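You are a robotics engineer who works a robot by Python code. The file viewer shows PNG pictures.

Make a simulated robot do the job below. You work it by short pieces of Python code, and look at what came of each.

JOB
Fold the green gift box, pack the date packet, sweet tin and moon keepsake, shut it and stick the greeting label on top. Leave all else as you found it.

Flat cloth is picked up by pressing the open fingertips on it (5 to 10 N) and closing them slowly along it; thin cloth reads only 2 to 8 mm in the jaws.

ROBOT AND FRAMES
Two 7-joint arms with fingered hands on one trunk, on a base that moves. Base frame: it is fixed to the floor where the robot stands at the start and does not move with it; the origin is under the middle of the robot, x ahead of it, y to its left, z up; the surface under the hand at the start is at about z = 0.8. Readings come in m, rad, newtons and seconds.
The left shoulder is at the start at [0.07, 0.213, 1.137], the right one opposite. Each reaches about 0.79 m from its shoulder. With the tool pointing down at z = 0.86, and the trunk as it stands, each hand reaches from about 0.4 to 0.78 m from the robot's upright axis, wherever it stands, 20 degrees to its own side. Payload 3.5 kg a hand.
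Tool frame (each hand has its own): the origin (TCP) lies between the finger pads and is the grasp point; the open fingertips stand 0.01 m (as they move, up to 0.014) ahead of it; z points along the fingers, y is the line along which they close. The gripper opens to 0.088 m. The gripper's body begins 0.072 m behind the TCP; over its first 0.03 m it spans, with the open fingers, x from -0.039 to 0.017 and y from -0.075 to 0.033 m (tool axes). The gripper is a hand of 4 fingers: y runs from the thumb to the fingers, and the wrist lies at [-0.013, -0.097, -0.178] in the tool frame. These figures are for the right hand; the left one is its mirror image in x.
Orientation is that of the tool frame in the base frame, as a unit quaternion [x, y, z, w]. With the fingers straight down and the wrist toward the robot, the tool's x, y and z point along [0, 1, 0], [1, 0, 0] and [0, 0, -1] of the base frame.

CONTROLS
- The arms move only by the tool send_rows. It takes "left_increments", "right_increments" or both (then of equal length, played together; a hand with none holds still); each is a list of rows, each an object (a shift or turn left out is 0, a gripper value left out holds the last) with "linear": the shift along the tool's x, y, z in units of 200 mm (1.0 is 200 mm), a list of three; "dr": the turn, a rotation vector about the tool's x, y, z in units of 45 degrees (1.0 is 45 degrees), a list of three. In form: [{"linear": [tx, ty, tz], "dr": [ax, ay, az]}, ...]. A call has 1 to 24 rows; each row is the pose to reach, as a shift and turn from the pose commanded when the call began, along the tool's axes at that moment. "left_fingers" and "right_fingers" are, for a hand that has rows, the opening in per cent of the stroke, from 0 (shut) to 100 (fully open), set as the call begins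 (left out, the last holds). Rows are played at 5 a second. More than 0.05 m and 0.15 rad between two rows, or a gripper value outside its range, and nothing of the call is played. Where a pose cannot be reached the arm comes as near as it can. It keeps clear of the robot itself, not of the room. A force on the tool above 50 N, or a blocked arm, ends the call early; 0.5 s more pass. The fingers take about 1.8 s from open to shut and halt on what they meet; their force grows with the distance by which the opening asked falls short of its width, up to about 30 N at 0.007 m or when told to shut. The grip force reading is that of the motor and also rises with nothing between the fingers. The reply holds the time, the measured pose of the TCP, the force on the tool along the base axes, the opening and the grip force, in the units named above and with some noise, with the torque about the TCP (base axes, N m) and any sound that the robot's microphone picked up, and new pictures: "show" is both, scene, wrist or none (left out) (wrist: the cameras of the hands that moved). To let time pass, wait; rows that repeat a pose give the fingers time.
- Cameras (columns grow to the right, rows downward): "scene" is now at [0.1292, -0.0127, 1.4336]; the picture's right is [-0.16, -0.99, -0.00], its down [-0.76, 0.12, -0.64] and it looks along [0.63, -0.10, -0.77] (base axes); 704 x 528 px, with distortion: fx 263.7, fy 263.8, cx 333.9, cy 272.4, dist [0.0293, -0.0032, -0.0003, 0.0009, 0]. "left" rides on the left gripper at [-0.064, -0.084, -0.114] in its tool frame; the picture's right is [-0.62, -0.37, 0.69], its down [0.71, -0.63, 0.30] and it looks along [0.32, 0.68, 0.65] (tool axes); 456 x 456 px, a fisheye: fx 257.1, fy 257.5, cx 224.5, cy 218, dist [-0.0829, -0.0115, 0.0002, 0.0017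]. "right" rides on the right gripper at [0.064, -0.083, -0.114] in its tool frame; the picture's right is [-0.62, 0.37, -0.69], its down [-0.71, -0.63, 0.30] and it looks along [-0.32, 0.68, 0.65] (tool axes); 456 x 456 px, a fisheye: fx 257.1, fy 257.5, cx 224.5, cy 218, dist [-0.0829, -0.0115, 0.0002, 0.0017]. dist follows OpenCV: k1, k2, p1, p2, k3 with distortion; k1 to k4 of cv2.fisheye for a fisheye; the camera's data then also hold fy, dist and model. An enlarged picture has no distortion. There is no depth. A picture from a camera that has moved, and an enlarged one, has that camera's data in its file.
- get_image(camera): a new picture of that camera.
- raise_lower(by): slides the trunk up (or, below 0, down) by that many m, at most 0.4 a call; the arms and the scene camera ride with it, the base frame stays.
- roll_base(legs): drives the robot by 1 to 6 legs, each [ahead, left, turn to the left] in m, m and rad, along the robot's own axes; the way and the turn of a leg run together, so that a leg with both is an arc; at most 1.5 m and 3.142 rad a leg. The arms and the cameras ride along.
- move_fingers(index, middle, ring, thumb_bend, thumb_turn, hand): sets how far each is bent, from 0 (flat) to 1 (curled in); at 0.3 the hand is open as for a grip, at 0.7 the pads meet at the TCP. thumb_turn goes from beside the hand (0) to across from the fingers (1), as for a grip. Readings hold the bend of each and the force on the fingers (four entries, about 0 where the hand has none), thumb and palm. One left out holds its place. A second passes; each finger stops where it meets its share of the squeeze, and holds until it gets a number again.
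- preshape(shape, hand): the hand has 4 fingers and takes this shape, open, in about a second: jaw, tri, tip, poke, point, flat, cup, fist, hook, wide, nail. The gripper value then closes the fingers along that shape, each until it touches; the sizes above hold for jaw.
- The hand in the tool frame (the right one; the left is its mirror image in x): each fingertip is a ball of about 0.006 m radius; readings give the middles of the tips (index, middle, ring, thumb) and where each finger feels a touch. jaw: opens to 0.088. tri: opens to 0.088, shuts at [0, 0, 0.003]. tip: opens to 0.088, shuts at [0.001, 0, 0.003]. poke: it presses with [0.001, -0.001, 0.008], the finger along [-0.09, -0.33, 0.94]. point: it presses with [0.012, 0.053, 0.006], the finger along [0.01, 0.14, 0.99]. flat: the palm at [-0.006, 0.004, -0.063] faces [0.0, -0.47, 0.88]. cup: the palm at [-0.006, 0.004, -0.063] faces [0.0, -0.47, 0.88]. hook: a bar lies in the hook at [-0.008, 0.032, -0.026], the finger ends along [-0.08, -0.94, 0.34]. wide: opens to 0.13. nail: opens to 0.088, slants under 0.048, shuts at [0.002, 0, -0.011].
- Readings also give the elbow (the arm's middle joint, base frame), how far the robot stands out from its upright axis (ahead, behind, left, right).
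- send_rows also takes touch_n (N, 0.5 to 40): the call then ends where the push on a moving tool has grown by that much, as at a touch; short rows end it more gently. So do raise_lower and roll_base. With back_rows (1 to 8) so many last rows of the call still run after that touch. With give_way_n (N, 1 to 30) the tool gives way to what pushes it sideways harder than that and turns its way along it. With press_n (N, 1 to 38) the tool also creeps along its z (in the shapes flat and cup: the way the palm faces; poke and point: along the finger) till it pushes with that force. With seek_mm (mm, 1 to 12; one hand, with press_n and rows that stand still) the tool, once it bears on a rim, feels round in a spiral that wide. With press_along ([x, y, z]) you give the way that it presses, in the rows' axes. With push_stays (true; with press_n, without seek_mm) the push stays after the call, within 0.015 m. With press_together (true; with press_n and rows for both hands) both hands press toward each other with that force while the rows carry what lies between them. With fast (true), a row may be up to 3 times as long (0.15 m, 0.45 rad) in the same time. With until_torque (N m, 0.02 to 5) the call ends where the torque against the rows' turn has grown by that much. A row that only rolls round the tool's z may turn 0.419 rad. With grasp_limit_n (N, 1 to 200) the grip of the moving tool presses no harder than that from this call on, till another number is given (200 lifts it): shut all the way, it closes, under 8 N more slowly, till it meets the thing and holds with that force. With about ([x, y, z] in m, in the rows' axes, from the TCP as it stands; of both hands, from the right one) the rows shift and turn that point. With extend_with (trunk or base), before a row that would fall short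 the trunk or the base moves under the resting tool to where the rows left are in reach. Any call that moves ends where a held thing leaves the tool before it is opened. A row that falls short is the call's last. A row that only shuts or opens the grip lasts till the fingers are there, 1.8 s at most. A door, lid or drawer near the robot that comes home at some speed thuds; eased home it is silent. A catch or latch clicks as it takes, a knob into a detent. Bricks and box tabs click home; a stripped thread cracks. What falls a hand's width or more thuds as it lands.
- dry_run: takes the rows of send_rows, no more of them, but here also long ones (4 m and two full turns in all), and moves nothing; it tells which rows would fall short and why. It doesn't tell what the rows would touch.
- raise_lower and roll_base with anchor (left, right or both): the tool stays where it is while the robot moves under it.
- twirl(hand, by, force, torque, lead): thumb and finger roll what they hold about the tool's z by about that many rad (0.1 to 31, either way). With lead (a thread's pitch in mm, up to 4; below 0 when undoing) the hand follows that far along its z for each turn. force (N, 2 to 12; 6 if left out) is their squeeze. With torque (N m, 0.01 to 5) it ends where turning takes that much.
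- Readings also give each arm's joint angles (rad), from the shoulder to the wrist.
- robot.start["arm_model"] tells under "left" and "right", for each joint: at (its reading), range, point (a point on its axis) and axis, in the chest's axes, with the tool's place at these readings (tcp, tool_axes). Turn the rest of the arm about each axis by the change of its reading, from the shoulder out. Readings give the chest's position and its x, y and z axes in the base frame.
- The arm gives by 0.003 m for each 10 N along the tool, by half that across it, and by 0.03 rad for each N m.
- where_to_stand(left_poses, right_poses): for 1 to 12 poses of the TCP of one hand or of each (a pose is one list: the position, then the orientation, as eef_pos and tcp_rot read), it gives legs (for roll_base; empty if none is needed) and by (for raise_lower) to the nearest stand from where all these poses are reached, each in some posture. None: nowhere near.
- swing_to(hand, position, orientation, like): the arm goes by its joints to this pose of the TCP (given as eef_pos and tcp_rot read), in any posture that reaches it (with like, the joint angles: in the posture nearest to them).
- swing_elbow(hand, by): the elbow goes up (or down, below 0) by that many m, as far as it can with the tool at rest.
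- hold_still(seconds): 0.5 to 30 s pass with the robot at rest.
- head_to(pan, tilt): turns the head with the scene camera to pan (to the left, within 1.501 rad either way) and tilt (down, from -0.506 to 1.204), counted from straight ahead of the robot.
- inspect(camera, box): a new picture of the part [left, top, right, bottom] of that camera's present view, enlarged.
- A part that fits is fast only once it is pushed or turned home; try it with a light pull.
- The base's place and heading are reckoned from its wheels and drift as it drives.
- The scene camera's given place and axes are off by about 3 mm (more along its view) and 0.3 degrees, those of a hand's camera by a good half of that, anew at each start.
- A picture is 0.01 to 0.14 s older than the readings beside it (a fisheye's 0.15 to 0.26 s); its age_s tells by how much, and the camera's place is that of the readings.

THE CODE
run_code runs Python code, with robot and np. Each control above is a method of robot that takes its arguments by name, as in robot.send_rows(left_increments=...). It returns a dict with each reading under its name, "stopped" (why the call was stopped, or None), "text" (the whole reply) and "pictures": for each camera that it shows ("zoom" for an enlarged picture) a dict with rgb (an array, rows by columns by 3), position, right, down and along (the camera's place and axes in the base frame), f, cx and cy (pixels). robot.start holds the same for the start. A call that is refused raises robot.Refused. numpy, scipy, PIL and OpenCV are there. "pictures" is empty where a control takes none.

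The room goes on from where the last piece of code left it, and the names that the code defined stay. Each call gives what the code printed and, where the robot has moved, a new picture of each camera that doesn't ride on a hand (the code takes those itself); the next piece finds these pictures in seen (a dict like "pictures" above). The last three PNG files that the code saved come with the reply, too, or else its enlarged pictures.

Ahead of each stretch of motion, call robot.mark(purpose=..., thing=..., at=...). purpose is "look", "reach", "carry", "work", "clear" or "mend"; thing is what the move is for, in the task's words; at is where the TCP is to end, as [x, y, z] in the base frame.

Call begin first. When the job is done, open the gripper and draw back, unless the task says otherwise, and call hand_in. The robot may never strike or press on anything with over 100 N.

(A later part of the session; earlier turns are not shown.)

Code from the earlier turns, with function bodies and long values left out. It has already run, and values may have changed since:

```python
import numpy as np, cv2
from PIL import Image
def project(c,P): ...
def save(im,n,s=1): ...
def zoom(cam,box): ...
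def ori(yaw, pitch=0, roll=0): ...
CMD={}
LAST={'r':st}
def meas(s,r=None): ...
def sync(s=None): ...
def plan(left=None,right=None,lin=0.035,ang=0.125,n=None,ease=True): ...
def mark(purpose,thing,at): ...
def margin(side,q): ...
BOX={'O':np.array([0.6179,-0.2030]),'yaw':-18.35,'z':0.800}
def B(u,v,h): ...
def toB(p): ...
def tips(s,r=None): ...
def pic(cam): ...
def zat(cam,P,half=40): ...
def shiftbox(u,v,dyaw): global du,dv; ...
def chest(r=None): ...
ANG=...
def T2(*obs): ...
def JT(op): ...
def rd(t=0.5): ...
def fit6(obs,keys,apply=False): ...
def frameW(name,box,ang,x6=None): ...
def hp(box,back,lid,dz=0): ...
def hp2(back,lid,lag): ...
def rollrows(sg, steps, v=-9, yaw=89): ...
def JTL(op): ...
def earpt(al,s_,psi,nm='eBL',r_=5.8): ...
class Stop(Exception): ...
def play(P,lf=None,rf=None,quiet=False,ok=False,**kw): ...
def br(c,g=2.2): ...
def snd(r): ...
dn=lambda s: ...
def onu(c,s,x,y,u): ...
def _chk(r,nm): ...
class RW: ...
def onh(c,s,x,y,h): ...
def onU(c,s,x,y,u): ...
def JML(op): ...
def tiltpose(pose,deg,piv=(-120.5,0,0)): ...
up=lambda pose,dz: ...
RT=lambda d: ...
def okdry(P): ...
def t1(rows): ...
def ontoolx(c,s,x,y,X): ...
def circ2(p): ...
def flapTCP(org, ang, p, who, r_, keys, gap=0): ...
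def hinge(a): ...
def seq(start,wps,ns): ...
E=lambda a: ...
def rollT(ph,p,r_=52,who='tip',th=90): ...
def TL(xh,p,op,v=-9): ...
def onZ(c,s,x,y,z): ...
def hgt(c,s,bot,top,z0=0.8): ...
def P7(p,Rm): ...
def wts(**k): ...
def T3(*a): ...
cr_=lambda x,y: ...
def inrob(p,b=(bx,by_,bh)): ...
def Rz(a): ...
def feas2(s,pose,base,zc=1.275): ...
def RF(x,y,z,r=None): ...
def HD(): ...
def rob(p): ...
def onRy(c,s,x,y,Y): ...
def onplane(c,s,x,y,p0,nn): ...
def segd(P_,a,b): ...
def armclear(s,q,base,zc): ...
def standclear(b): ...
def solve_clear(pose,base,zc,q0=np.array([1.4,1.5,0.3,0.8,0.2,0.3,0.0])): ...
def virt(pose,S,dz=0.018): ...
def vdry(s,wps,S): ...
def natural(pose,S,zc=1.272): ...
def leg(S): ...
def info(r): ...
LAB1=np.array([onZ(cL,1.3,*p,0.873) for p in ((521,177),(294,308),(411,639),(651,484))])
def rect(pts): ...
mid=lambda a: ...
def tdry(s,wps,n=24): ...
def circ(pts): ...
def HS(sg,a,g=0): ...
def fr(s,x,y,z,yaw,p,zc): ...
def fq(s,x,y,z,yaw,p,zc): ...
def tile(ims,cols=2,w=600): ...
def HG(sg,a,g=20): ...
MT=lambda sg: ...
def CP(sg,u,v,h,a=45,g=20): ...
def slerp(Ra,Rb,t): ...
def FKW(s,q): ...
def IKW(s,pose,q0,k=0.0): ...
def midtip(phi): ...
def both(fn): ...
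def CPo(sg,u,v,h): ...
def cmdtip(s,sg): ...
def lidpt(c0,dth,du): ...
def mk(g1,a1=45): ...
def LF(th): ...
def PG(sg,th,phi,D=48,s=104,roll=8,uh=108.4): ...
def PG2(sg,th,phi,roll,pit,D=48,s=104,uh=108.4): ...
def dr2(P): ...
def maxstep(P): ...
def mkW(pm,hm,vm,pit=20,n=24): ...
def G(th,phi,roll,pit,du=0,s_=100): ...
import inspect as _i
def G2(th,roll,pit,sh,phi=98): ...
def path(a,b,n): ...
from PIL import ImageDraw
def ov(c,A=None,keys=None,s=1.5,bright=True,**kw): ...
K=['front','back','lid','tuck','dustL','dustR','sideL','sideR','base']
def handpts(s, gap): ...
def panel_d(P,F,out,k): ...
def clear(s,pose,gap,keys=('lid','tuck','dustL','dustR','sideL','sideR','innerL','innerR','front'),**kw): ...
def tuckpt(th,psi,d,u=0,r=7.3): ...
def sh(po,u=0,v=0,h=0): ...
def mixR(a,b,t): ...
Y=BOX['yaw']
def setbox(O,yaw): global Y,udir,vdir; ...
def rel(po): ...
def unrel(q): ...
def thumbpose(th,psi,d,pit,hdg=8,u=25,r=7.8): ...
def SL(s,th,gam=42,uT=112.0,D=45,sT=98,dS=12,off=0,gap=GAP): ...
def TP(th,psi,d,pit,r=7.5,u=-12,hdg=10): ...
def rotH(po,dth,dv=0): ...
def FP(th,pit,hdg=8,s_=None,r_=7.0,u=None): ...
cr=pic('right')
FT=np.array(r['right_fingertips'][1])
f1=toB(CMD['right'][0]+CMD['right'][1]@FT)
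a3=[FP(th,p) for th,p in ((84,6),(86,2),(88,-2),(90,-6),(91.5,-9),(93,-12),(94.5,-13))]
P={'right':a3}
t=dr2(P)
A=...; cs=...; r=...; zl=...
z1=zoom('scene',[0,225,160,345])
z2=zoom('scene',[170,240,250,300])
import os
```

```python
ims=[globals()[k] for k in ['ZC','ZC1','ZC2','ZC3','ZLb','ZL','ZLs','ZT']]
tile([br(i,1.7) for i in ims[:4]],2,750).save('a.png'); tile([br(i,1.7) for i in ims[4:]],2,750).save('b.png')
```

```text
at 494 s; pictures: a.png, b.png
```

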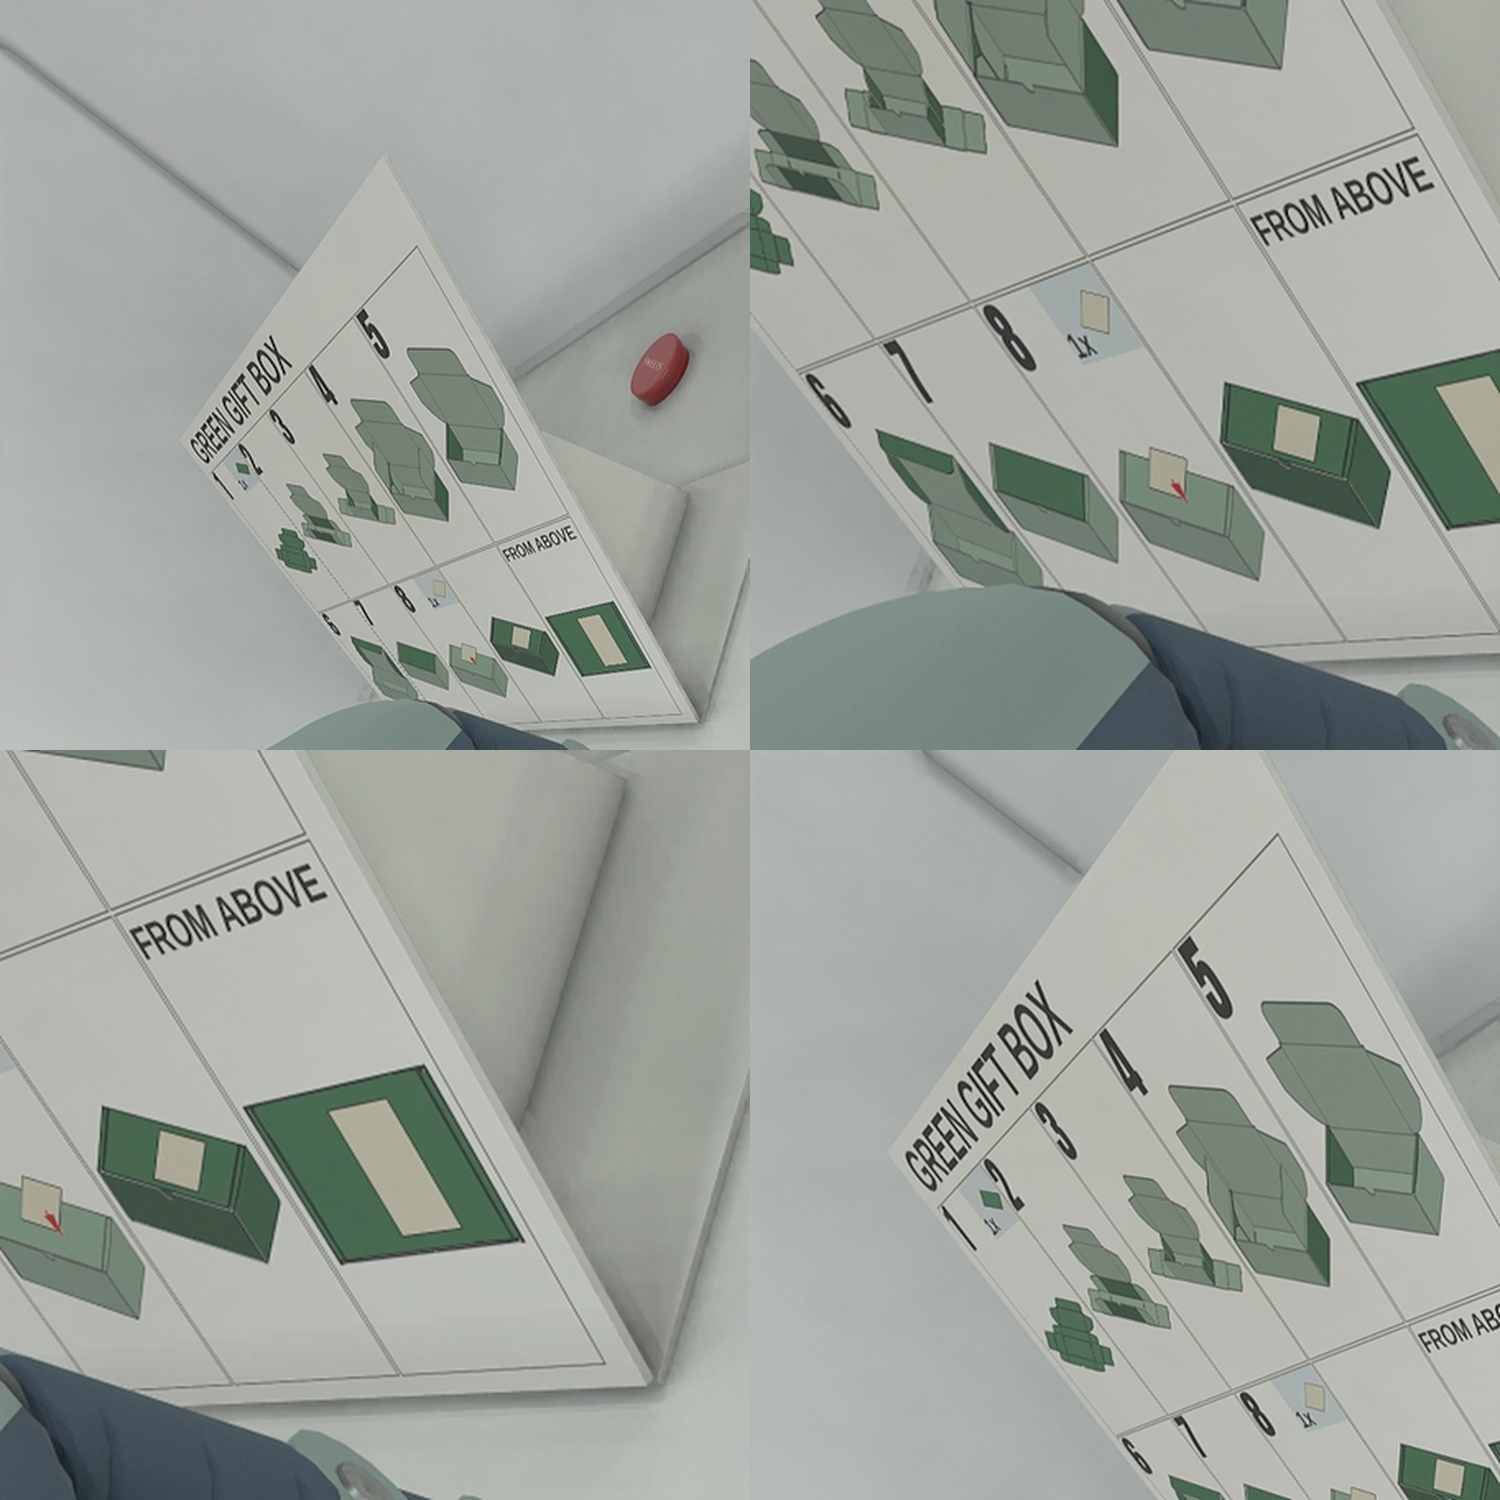

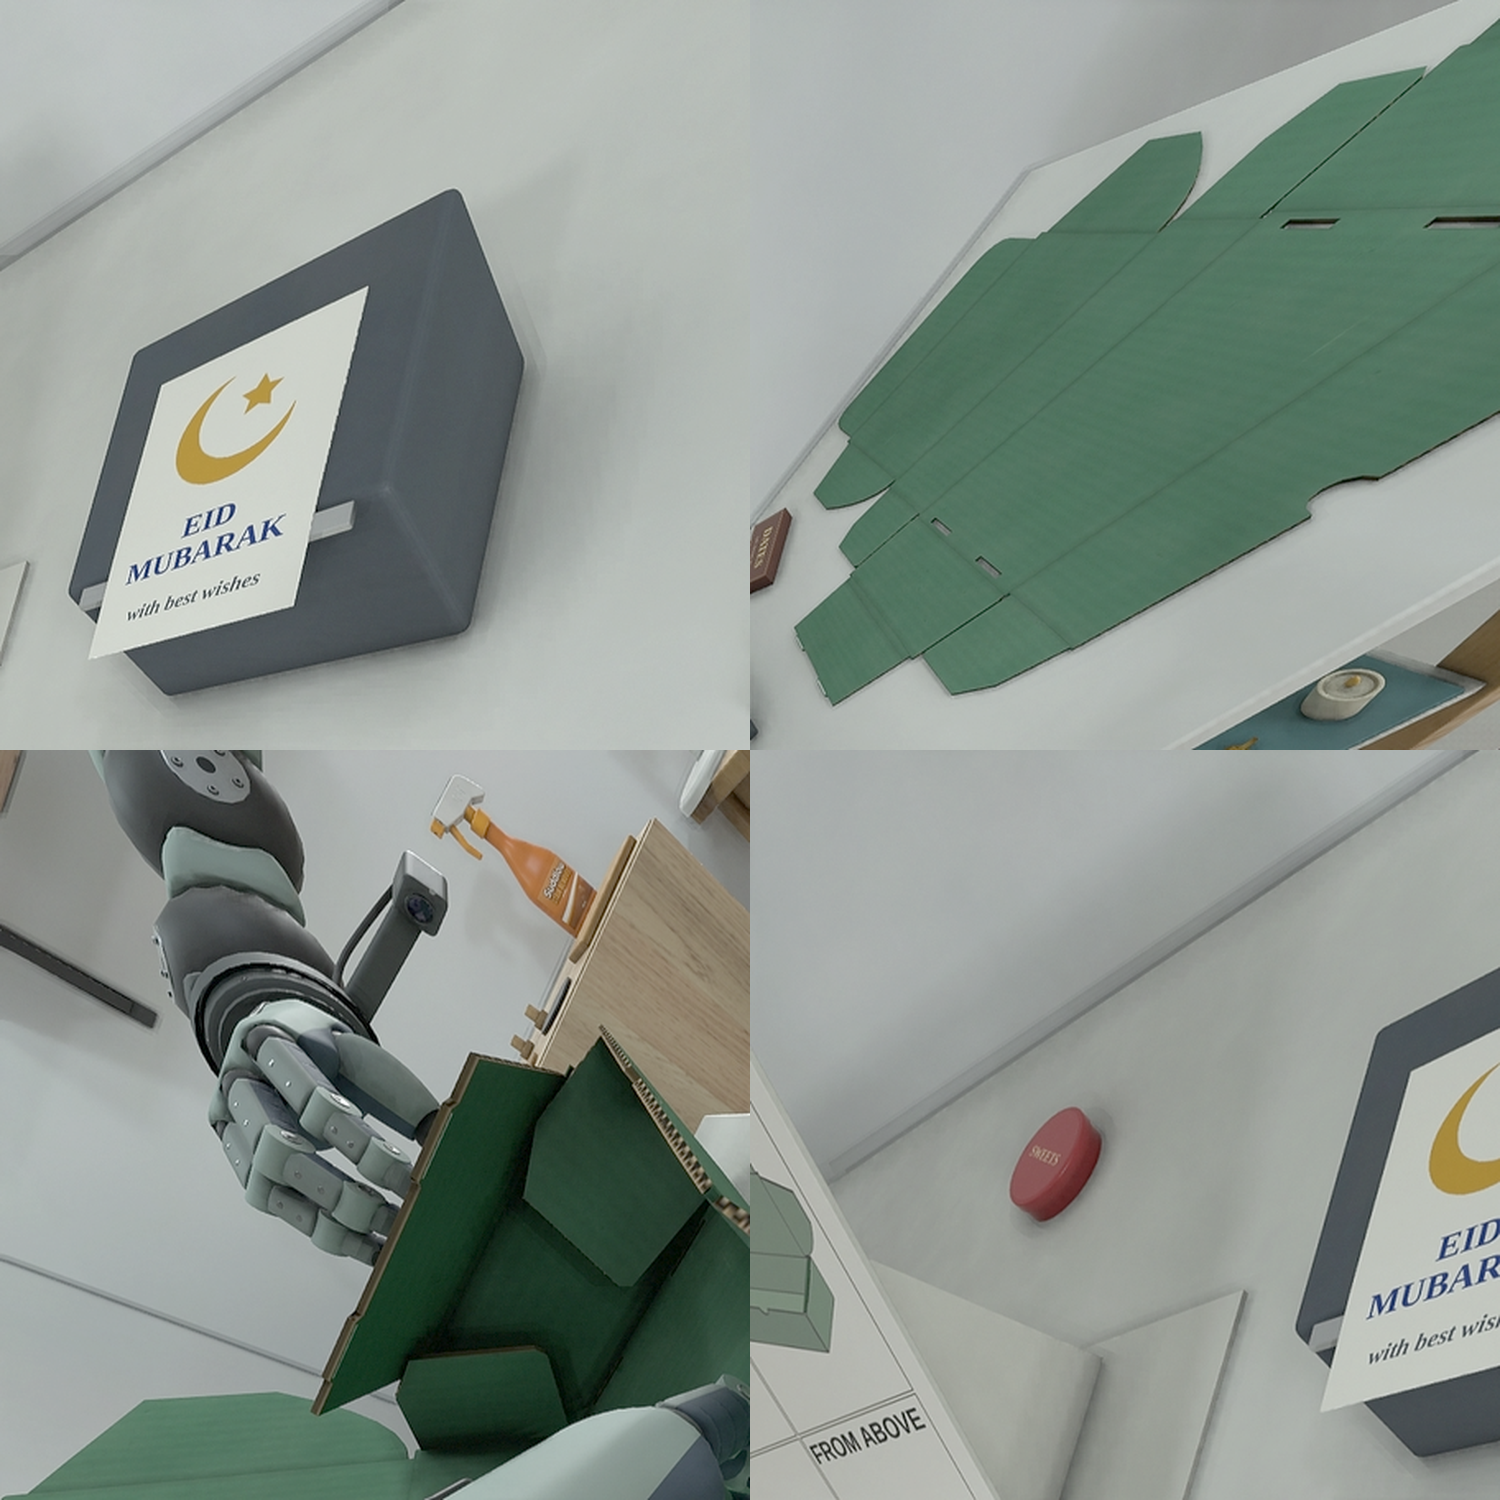

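```python
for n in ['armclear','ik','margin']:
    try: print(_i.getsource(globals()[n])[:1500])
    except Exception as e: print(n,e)
Ln=(LAB1[2]+LAB1[3])/2; Lf=(LAB1[0]+LAB1[1])/2; la=(Lf-Ln)/np.linalg.norm(Lf-Ln); LY=np.degrees(np.arctan2(la[1],la[0])); print(LY,np.linalg.norm(Lf-Ln))
bx=LAST['r']['robot x, y, heading']; base=(0.078,-0.0166,np.degrees(bx[2]))
for zc in (1.275,1.15,1.05):
  for pit in (50,62):
    for dy in (0,-20):
        pk=(Ln+la*0.012,ori(LY+dy,pit)); pl=(B(-20,-40,105),ori(Y+dy,pit))
        a=feas2('left',pk,base,zc); b=feas2('left',pl,base,zc)
        print(zc,pit,dy,a,b)
```

```text
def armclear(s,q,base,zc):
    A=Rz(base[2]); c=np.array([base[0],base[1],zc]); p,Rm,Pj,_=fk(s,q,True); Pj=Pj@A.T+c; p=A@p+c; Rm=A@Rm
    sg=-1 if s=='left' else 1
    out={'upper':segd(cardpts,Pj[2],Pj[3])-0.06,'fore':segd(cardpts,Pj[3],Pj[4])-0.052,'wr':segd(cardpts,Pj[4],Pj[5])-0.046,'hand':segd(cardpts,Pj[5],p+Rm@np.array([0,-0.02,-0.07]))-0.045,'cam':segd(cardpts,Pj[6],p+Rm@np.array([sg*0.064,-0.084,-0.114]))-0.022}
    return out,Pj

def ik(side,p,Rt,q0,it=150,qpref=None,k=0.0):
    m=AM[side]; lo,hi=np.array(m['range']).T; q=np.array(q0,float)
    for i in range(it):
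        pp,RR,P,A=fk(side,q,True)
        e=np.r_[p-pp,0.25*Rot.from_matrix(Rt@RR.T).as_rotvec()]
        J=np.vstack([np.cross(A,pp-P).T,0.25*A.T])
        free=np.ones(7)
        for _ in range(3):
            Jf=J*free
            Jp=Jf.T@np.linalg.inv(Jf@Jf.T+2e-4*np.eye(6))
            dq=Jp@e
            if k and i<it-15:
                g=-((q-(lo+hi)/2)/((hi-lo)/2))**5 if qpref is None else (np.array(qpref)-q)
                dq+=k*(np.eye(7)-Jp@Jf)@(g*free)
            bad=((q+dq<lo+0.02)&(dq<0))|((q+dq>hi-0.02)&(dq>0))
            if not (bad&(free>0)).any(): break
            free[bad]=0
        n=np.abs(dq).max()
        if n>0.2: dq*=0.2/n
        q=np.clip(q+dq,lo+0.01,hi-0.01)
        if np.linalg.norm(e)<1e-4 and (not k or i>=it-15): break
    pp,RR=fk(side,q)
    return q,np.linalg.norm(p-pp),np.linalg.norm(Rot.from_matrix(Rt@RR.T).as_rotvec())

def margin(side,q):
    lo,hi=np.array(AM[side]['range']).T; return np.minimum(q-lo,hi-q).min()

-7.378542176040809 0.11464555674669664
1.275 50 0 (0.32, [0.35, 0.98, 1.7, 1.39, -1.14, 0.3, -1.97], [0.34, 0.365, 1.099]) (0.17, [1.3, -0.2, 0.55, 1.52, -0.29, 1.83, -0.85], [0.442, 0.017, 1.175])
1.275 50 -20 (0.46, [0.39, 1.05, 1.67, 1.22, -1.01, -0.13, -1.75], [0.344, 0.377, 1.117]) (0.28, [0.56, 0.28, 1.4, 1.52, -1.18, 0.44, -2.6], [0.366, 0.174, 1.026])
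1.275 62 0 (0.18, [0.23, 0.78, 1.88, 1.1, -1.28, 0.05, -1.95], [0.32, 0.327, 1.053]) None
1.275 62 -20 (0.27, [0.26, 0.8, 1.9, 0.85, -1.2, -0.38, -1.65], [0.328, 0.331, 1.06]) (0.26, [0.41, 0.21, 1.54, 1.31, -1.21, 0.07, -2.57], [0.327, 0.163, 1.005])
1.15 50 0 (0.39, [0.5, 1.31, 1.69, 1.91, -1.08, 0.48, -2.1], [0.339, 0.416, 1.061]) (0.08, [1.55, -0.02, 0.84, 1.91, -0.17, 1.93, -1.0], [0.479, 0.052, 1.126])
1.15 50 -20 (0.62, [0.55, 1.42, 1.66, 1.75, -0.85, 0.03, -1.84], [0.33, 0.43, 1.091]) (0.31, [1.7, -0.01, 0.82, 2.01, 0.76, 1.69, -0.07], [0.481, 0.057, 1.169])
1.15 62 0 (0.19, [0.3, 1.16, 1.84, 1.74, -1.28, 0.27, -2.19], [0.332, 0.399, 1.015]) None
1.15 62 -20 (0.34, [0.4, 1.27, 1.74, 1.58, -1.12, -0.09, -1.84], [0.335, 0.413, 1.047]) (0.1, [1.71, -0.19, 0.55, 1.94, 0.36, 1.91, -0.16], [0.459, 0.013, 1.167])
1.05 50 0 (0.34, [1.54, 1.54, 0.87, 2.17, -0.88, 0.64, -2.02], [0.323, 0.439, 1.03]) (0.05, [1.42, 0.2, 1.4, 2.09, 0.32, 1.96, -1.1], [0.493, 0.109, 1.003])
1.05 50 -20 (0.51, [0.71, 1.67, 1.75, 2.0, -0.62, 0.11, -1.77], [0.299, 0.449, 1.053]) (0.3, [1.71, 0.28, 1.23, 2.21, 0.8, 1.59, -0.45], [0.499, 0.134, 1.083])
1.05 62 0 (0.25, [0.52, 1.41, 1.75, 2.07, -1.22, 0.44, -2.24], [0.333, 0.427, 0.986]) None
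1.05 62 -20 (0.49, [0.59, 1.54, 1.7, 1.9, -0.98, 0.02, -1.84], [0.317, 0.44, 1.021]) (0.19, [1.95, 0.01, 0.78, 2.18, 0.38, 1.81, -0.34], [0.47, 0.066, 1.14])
at 494 s; pictures: none, as the robot has not moved
```

```python
DY,PIT=-23,56
RK=ori(LY+DY,PIT); hk=np.array([np.cos(np.radians(LY+DY)),np.sin(np.radians(LY+DY)),0]); lb=np.array([-la[1],la[0],0])
PK=(Ln+la*0.012-lb*0.004,RK); PKpre=(PK[0]-hk*0.050+np.array([0,0,0.004]),RK)
L0=CMD['left']; Lm=(np.array([0.585,0.07,0.915]),mixR(L0[1],RK,0.5))
R0=CMD['right']; RW=(B(-140,25,160),ori(Y+55,8))
P=plan(left=[Lm,PKpre],right=[(R0[0]+np.array([0,0,0.03]),mixR(R0[1],RW[1],0.15)),RW],lin=0.035); n=len(P['left'])
print(n,dr2(P),maxstep(P))
print(dr2({'left':P['left']+seq(PKpre,[PK,up(PK,0.04)],[2,2])}))
c_,A_=chest(); q=np.array(LAST['r']['left_joint angles'])
for po in P['left'][2::3]+[PKpre,PK]:
    q,e1,e2=IKW('left',po,q,k=0.05); cc,Pj=armclear('left',q,base,1.275); pts,rad=handpts('left',0.05); W=po[0]+pts@po[1].T
    print(po[0].round(3),round(margin('left',q),2),min(round(v*1000) for v in cc.values()),'table',round(((W[:,2]-rad).min()-0.8)*1000),Pj[4].round(3),Pj[5].round(3))
```

```text
11 every row is in reach [np.float64(0.096), np.float64(0.091)]
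every row is in reach
[0.58  0.009 0.922] 0.7 219 table 96 [0.455 0.246 0.977] [0.503 0.193 0.964]
[0.595 0.104 0.907] 0.42 191 table 81 [0.412 0.303 0.947] [0.472 0.263 0.939]
[0.623 0.195 0.886] 0.27 135 table 58 [0.397 0.348 0.911] [0.464 0.323 0.91 ]
[0.634 0.232 0.877] 0.25 106 table 50 [0.394 0.362 0.897] [0.464 0.344 0.898]
[0.677 0.206 0.873] 0.33 99 table 46 [0.437 0.338 0.892] [0.507 0.319 0.894]
at 494 s; pictures: scene
```

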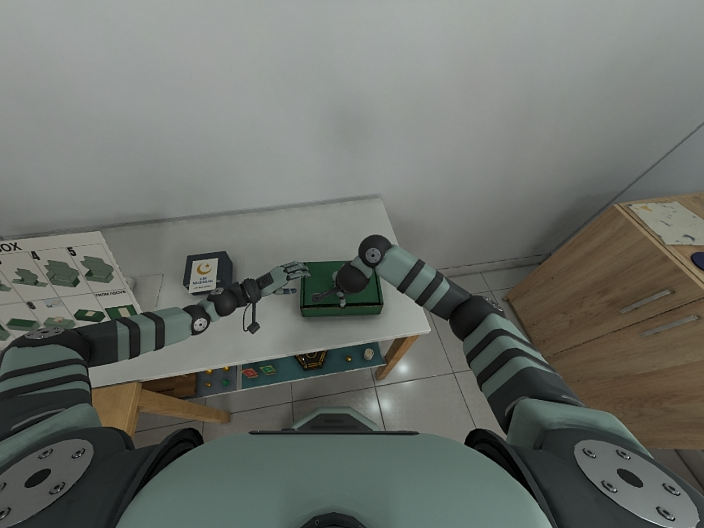

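```python
mark('reach','greeting label',PK[0])
r=play(P,lf=30,rf=15); print(r.get('heard'),r['left_fingertips'])
cl=pic('left'); cs=zat('scene',Ln,32); zl=zat('left',Ln+la*0.02,95); cb=zat('scene',B(0,0,70),55)
def ovl(c,pts,s=2.2,bright=True):
    im=Image.fromarray(br(c,1.7) if bright else c['rgb']); im=im.resize((int(im.width*s),int(im.height*s)),Image.LANCZOS); d=ImageDraw.Draw(im); pts=list(pts)+[pts[0]]; out=[]
    for a,b in zip(pts[:-1],pts[1:]):
        for t in np.linspace(0,1,6): out.append(tuple((project(c,a+(b-a)*t)+.5)*s-.5))
    d.line(out,fill=(255,0,0),width=1); return im
ovl(cs,LAB1,1.5).save('a.png'); ovl(zl,LAB1).save('b.png'); ov(cb,keys=K).save('c.png')
```

```text
t 497.4 stopped: None
  left p [0.636 0.23  0.878] err mm [ 2.7 -1.8  1.4] deg 0.7 F [0.5, -0.2, -0.2] open 0.0398 ff [0.0, 0.1, 0.0, 0.0, 0.0, 0.0] q [0.31, 1.03, 1.58, 1.11, -1.3, -0.22, -1.64]
  right p [ 0.555 -0.334  0.957] err mm [-1.4 -1.  -3.1] deg 0.2 F [0.2, 0.2, -0.5] open 0.0123 ff [0.0, 0.0, 0.0, 0.1, 0.0, 0.0] q [1.06, 0.83, 2.0, 1.5, 0.87, -0.02, -2.08]
  * left joints allow a turn about the tool's z of [2.443, -1.92]
  * right joints allow a turn about the tool's z of [1.396, -3.142]
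None [[-0.0054, 0.0244, 0.003], [0.0082, 0.0252, 0.0025], [0.0232, 0.0258, 0.0001], [0.0, -0.0263, 0.0021]]
at 497 s; pictures: scene, a.png, b.png, c.png
```

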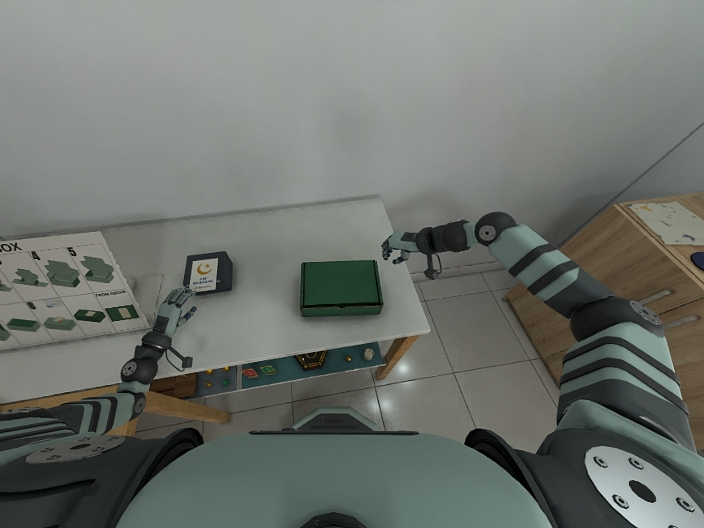

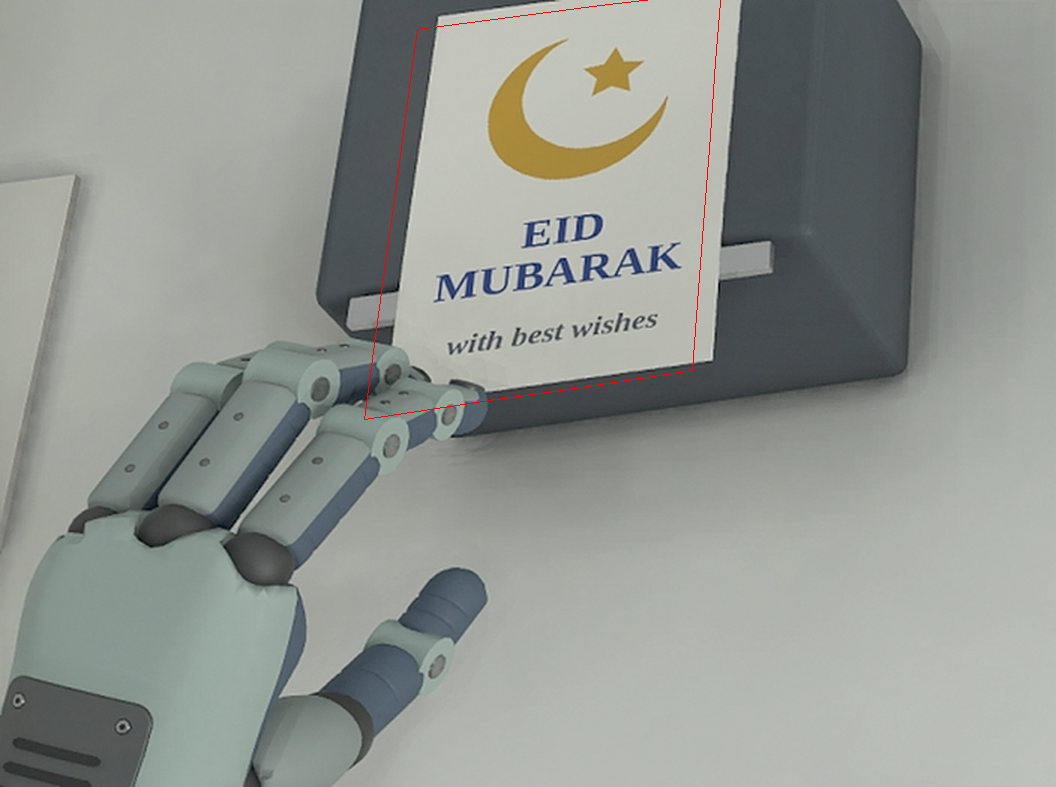

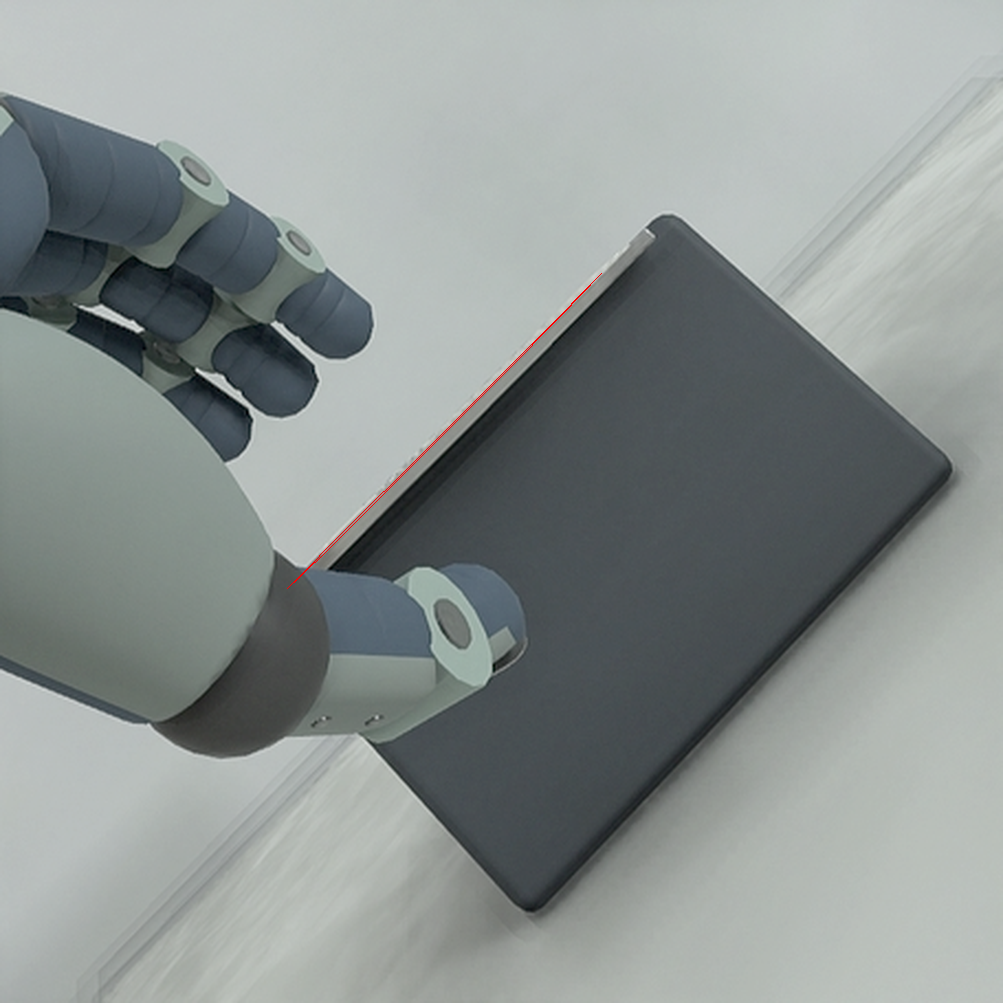

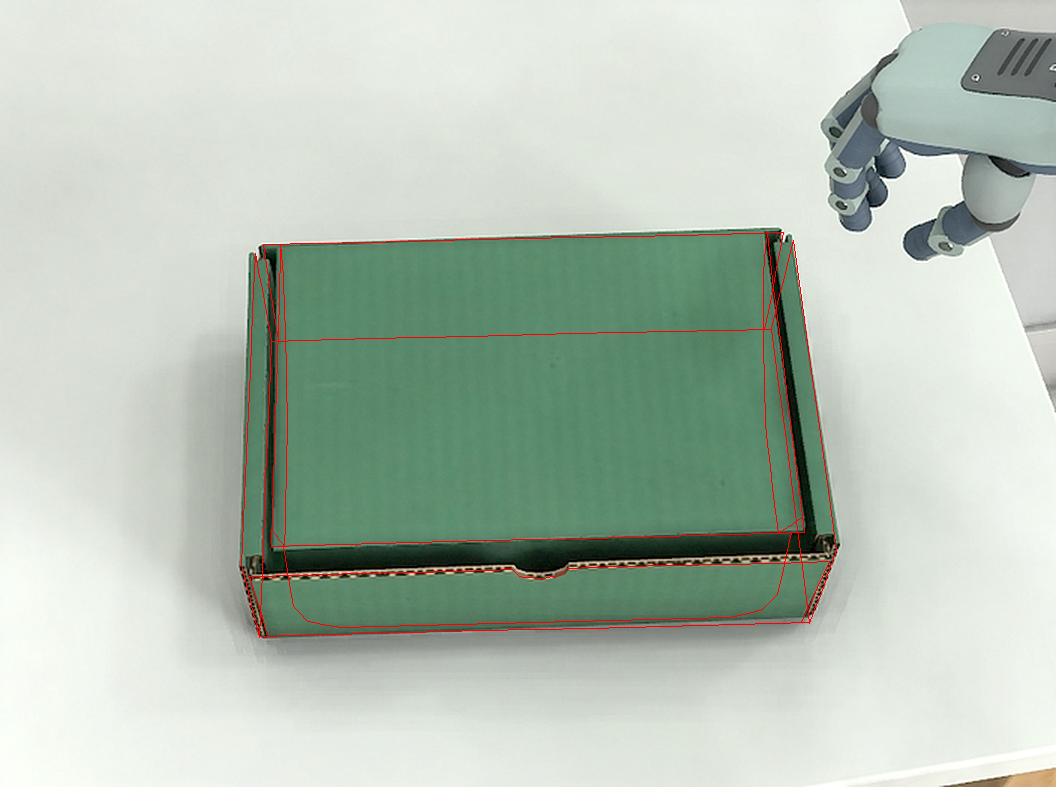

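```python
nr=onZ(cs,1.5,712,360,0.873); fl=onZ(cs,1.5,438,17,0.873); lipr=onZ(cs,1.5,773,272,0.869); lipl=onZ(cs,1.5,349,332,0.869); dfr=onZ(cs,1.5,903,373,0.803)
print(nr,fl,nr-LAB1[3],fl-LAB1[1]); 
a=onZ(zl,2.2,950,472,0.802); b=onZ(zl,2.2,532,912,0.802); print(dfr,a,b)
dl=((nr-LAB1[3])+(fl-LAB1[1]))/2; dl[2]=0; LAB2=LAB1+dl; Ln2=Ln+dl
for nm,p in (('lipr',lipr),('lipl',lipl),('front scene',dfr),('front L',a),('front L',b)): print(nm,round((p-Ln2)@la*1000,1),round((p-Ln2)@lb*1000,1))
```

```text
[0.662 0.169 0.873] [0.787 0.23  0.873] [ 0.002 -0.005  0.   ] [ 0.002 -0.005  0.   ]
[0.69  0.144 0.803] [0.685 0.146 0.802] [0.7   0.257 0.802]
lipr 24.9 -49.6
lipl 25.5 51.5
front scene 30.8 -59.7
front L 25.6 -58.2
front L 26.3 53.8
at 497 s; pictures: none, as the robot has not moved
```

```python
PK=(Ln2+la*0.011-lb*0.004+np.array([0,0,0.0015]),RK)
P={'left':seq(CMD['left'],[(CMD['left'][0]*0.25+PK[0]*0.75,RK),PK],[2,2])}
r=play(P,lf=22)
print([ (round((CMD['left'][0]+RK@np.array(t)-Ln2)@la*1000,1),round((meas('left')[0]+RK@np.array(t)-Ln2)[2]*1000,1)) for t in r['left_fingertips']])
r=play({'left':[PK]},lf=0,grasp_limit_n=7); print(r.get('heard'),r['left_gripper_force'])
print([ (round((meas('left')[0]+RK@np.array(t)-Ln2)@la*1000,1),round((meas('left')[0]+RK@np.array(t)-Ln2)[2]*1000,1)) for t in r['left_fingertips']])
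cs=zat('scene',Ln2+la*0.03,36); zl=zat('left',Ln2+la*0.015,95)
ovl(cs,LAB2,1.5).save('a.png'); ovl(zl,LAB2).save('b.png')
```

```text
t 498.6 stopped: None
  left p [0.679 0.202 0.877] err mm [1.6 0.3 2.6] deg 0.7 F [0.1, 0.1, -0.9] open 0.0268 ff [0.1, 0.1, 0.0, 0.1, 0.0, 0.0] q [0.42, 0.94, 1.57, 1.02, -1.19, -0.21, -1.63]
  * left joints allow a turn about the tool's z of [3.316, -2.094]
[(np.float64(22.0), np.float64(18.9)), (np.float64(26.9), np.float64(19.2)), (np.float64(30.9), np.float64(21.6)), (np.float64(2.7), np.float64(-13.2))]
t 500.1 stopped: None
  left p [0.679 0.2   0.878] err mm [ 1.5 -1.7  3.7] deg 0.8 F [-0.8, 1.1, 3.4] open 0.0 ff [1.7, 3.2, 1.3, 0.1, 1.2, 0.0] q [0.42, 0.95, 1.58, 1.02, -1.19, -0.21, -1.63]
  * left_mean force [-0.4, 0.22, 0.85]
  * left_touch [[-0.0058, 0.0034, 0.0049], [0.0088, 0.0036, 0.0064], [0.0233, 0.0018, 0.0028], [0.001, -0.0074, -0.0136]]
  * right_mean force [-0.07, -0.05, 0.35]
  * left joints allow a turn about the tool's z of [3.316, -2.094]
None 7.6
[(np.float64(17.7), np.float64(10.3)), (np.float64(23.5), np.float64(8.8)), (np.float64(24.8), np.float64(9.0)), (np.float64(11.8), np.float64(-1.8))]
at 500 s; pictures: scene, a.png, b.png
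```

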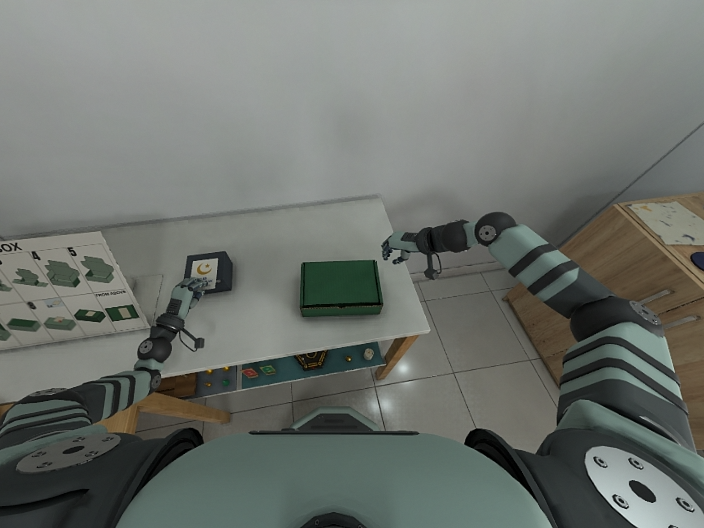

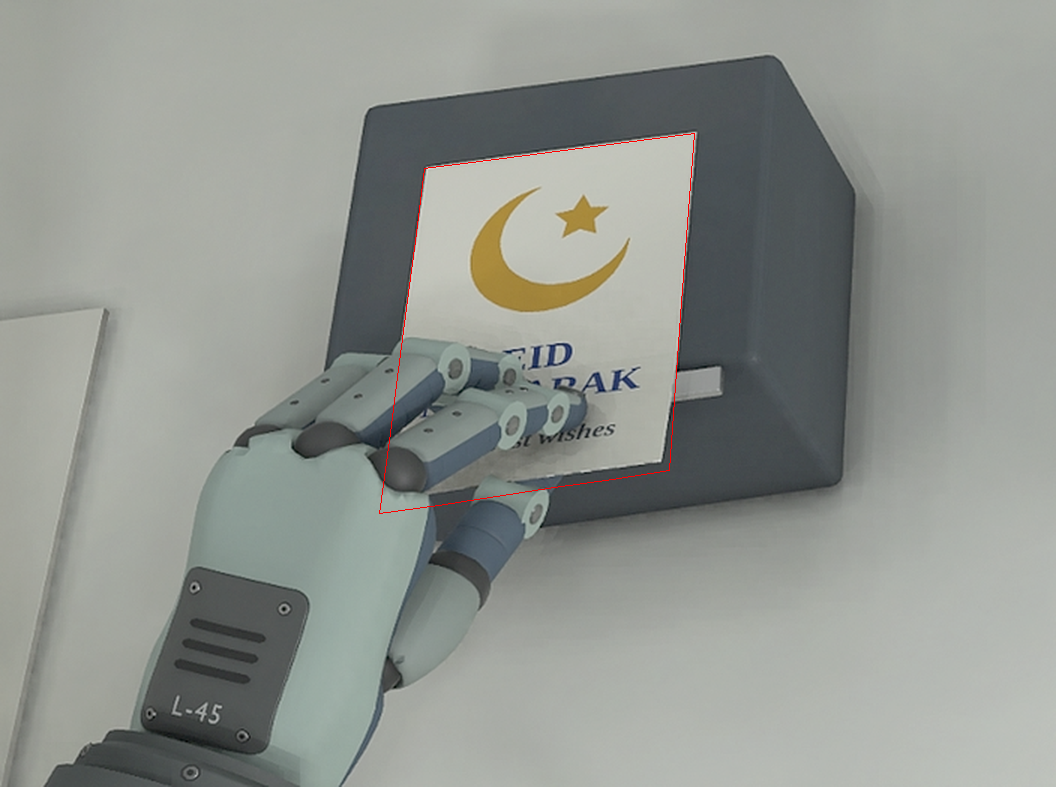

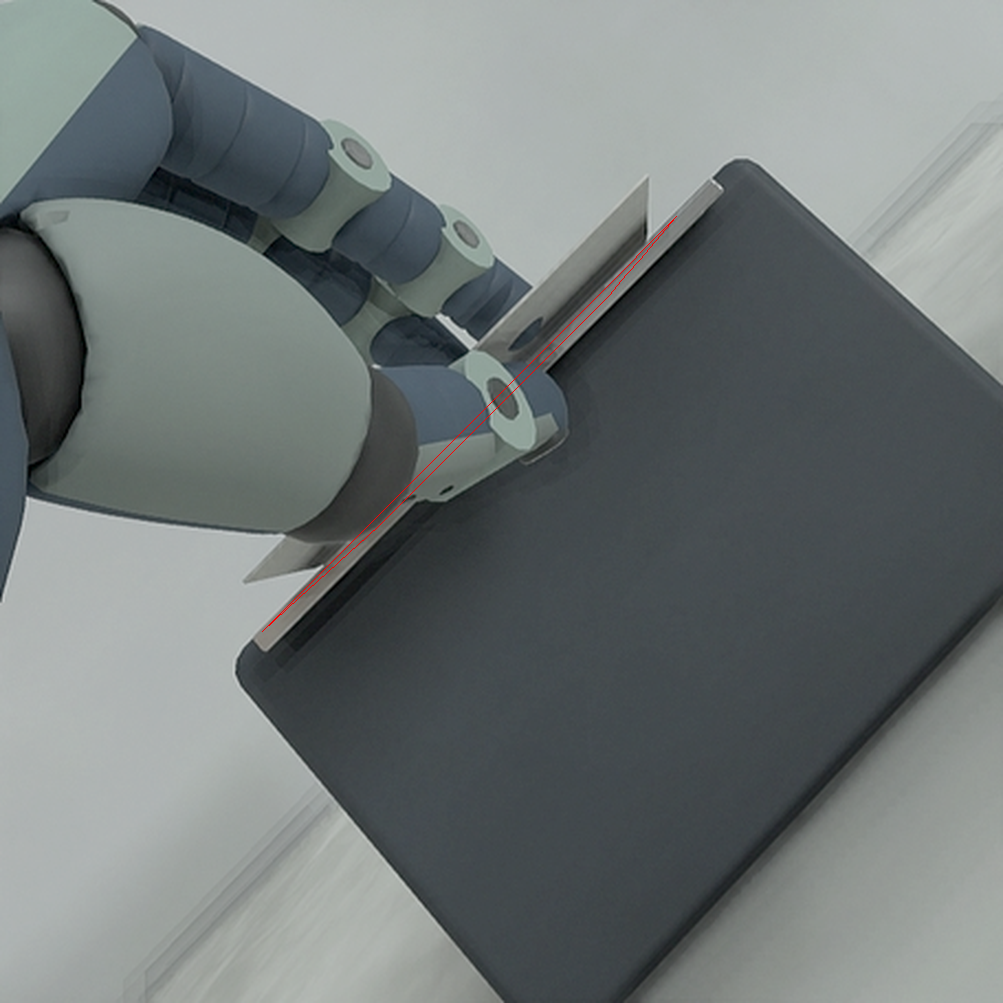

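```python
mark('carry','greeting label',B(-20,-42,105))
L0=CMD['left']
P={'left':[(L0[0]+np.array([0,0,z])+la*a,L0[1]) for z,a in ((0.004,0),(0.009,0.0005),(0.015,0.0015),(0.021,0.003))]}
r=play(P,grasp_limit_n=10,ok=True); print(r.get('heard'),r['left_gripper_force'],r['left_fingertips'])
cs=zat('scene',Ln2+la*0.04,36); zl=zat('left',Ln2+la*0.015+np.array([0,0,0.012]),85)
ovl(cs,LAB2,1.5).save('a.png'); ovl(zl,LAB2).save('b.png')
```

```text
t 501.3 stopped: None
  left p [0.68  0.198 0.898] err mm [-0.6 -2.7  2.3] deg 0.6 F [-0.3, -0.5, 0.2] open 0.0 ff [5.1, 3.4, 0.2, 0.0, 8.9, 0.0] q [0.47, 1.03, 1.54, 1.16, -1.16, -0.17, -1.68]
  * left_touch [[-0.0051, 0.0028, 0.0024], [0.0084, 0.0013, 0.0026], None, [0.0004, 0.0011, 0.0015]]
  * left joints allow a turn about the tool's z of [3.316, -1.92]
None 9.5 [[-0.0044, 0.0061, 0.003], [0.0091, 0.005, 0.0038], [0.0235, 0.0011, -0.0009], [-0.0004, -0.0033, 0.0018]]
at 501 s; pictures: scene, a.png, b.png
```

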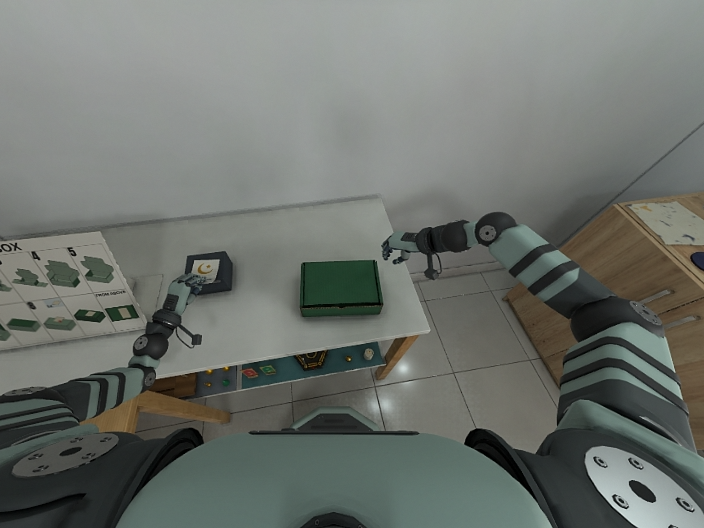

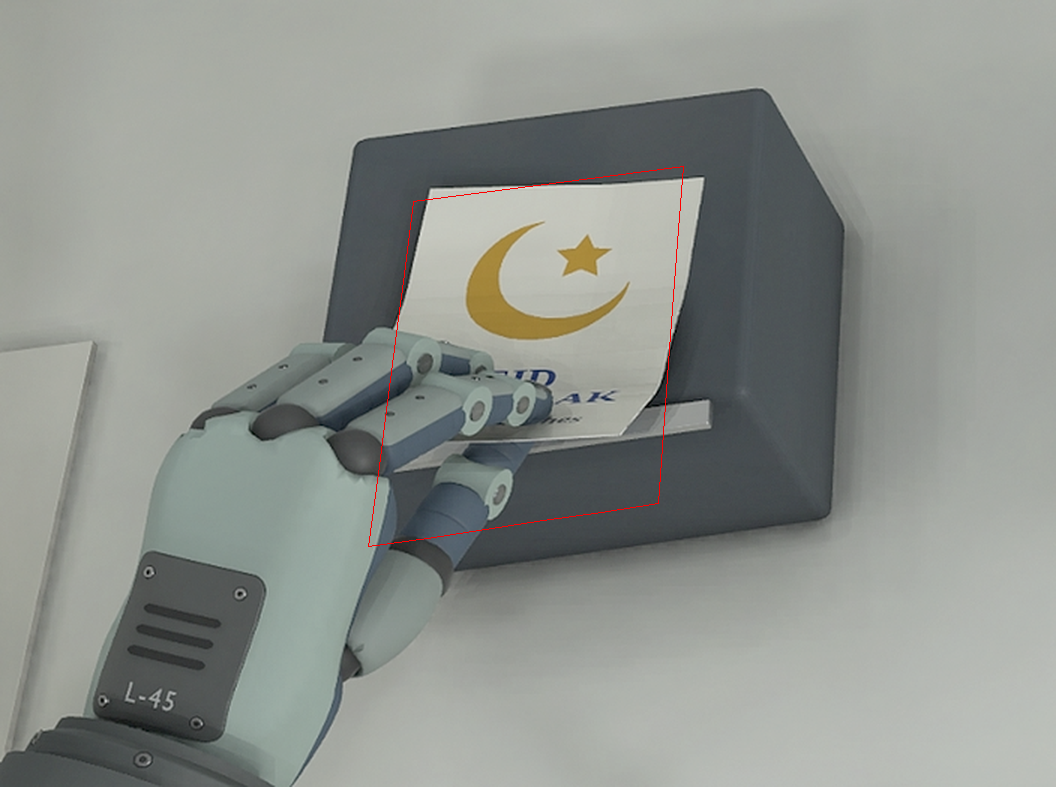

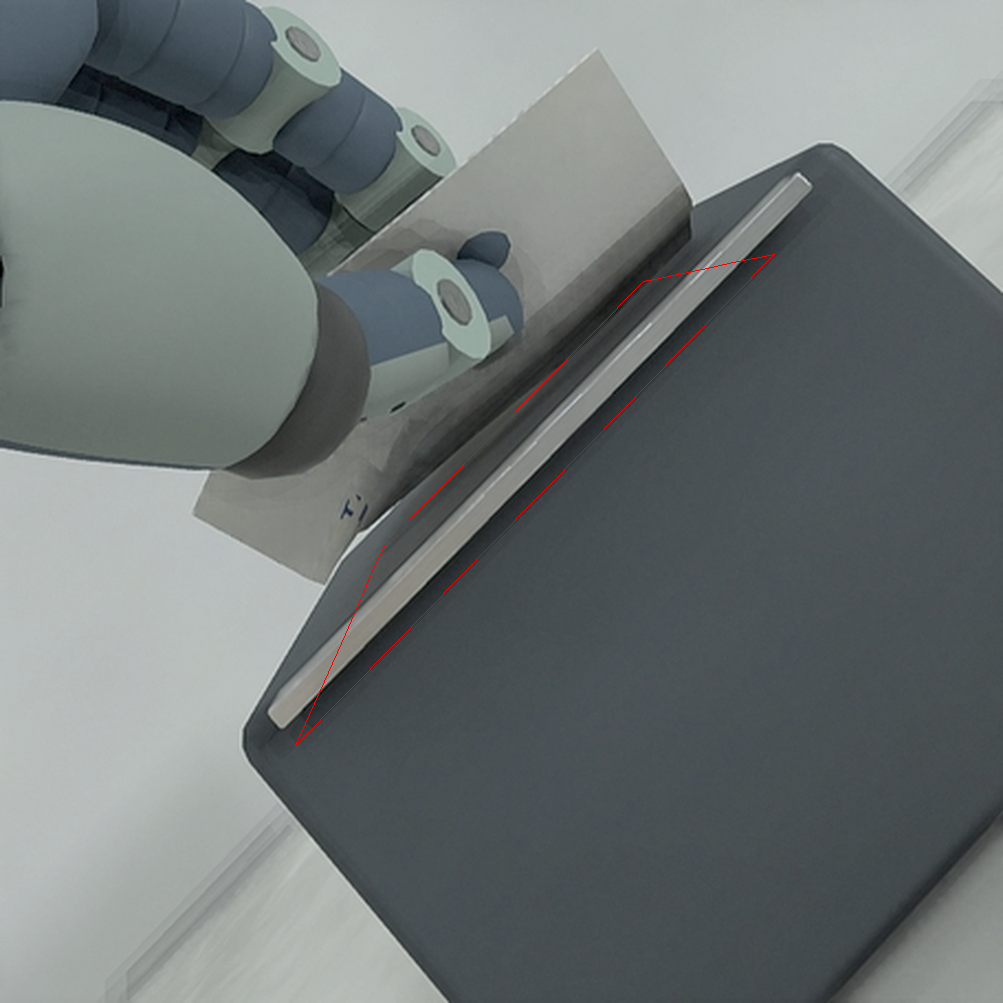

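```python
L0=CMD['left']; RPL=ori(Y+DY,PIT)
for hh in (185,):
    PP=(B(-15,-35,hh),RPL)
    W=[(L0[0]+np.array([0,0,0.04])+la*0.008,L0[1]),(L0[0]+np.array([-0.005,-0.03,0.085]),mixR(L0[1],RPL,0.1)),(np.array([0.61,-0.02,0.992]),mixR(L0[1],RPL,0.55)),PP]
    P=plan(left=W,lin=0.032); print(len(P['left']),dr2(P))
    for pit in (56,64):
        print(pit,dr2({'left':P['left']+seq(PP,[(B(-20,-38,105),ori(Y+DY,pit))],[5])}))
```

```text
17 every row is in reach
56 every row is in reach
64 every row is in reach
at 501 s; pictures: scene
```

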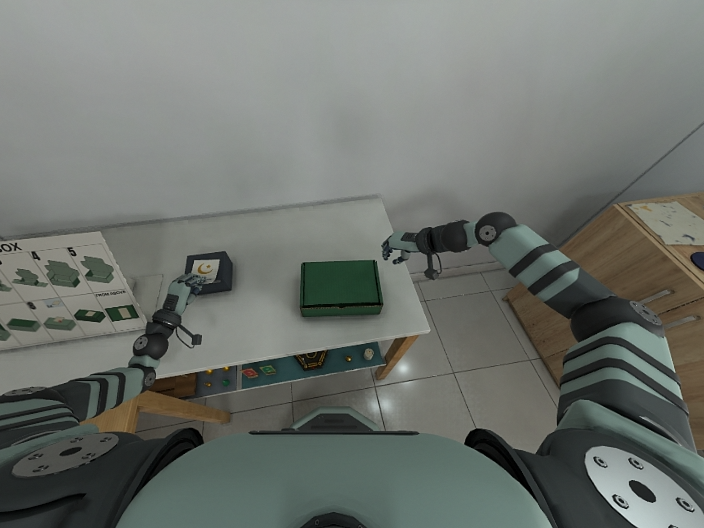

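```python
r=play(P,ok=True); print(r.get('heard'),r['left_gripper_force'],r['left_fingertips']); print(tips('left'))
cs=zat('scene',B(-10,0,110),55); cl=pic('left'); cr=pic('right')
ov(cs,keys=['lid']).save('a.png'); ov(cl,keys=['lid'],s=2.2).save('b.png'); ov(cr,keys=['lid'],s=2.2).save('c.png')
```

```text
t 505.8 stopped: None
  left p [ 0.53  -0.199  0.986] err mm [-2.5 -2.6  1. ] deg 0.7 F [0.3, 0.6, -0.2] open 0.0 ff [5.1, 3.0, 0.2, 0.1, 8.8, 0.0] q [0.57, 0.39, 1.52, 1.81, -1.13, 0.39, -2.77]
  * left_touch [[-0.0057, 0.0022, 0.0022], [0.0084, 0.0014, 0.0036], None, [-0.0002, 0.0014, 0.0021]]
  * left joints allow a turn about the tool's z of [2.967, -0.873]
None 9.7 [[-0.0044, 0.0061, 0.003], [0.0091, 0.005, 0.0038], [0.0235, 0.0011, -0.0009], [-0.0004, -0.0033, 0.0018]]
[[-24.5 -33.1 189.4]
 [-12.2 -27.6 188.1]
 [  3.4 -27.4 187.5]
 [-18.4 -37.1 182.3]]
at 506 s; pictures: scene, a.png, b.png, c.png
```

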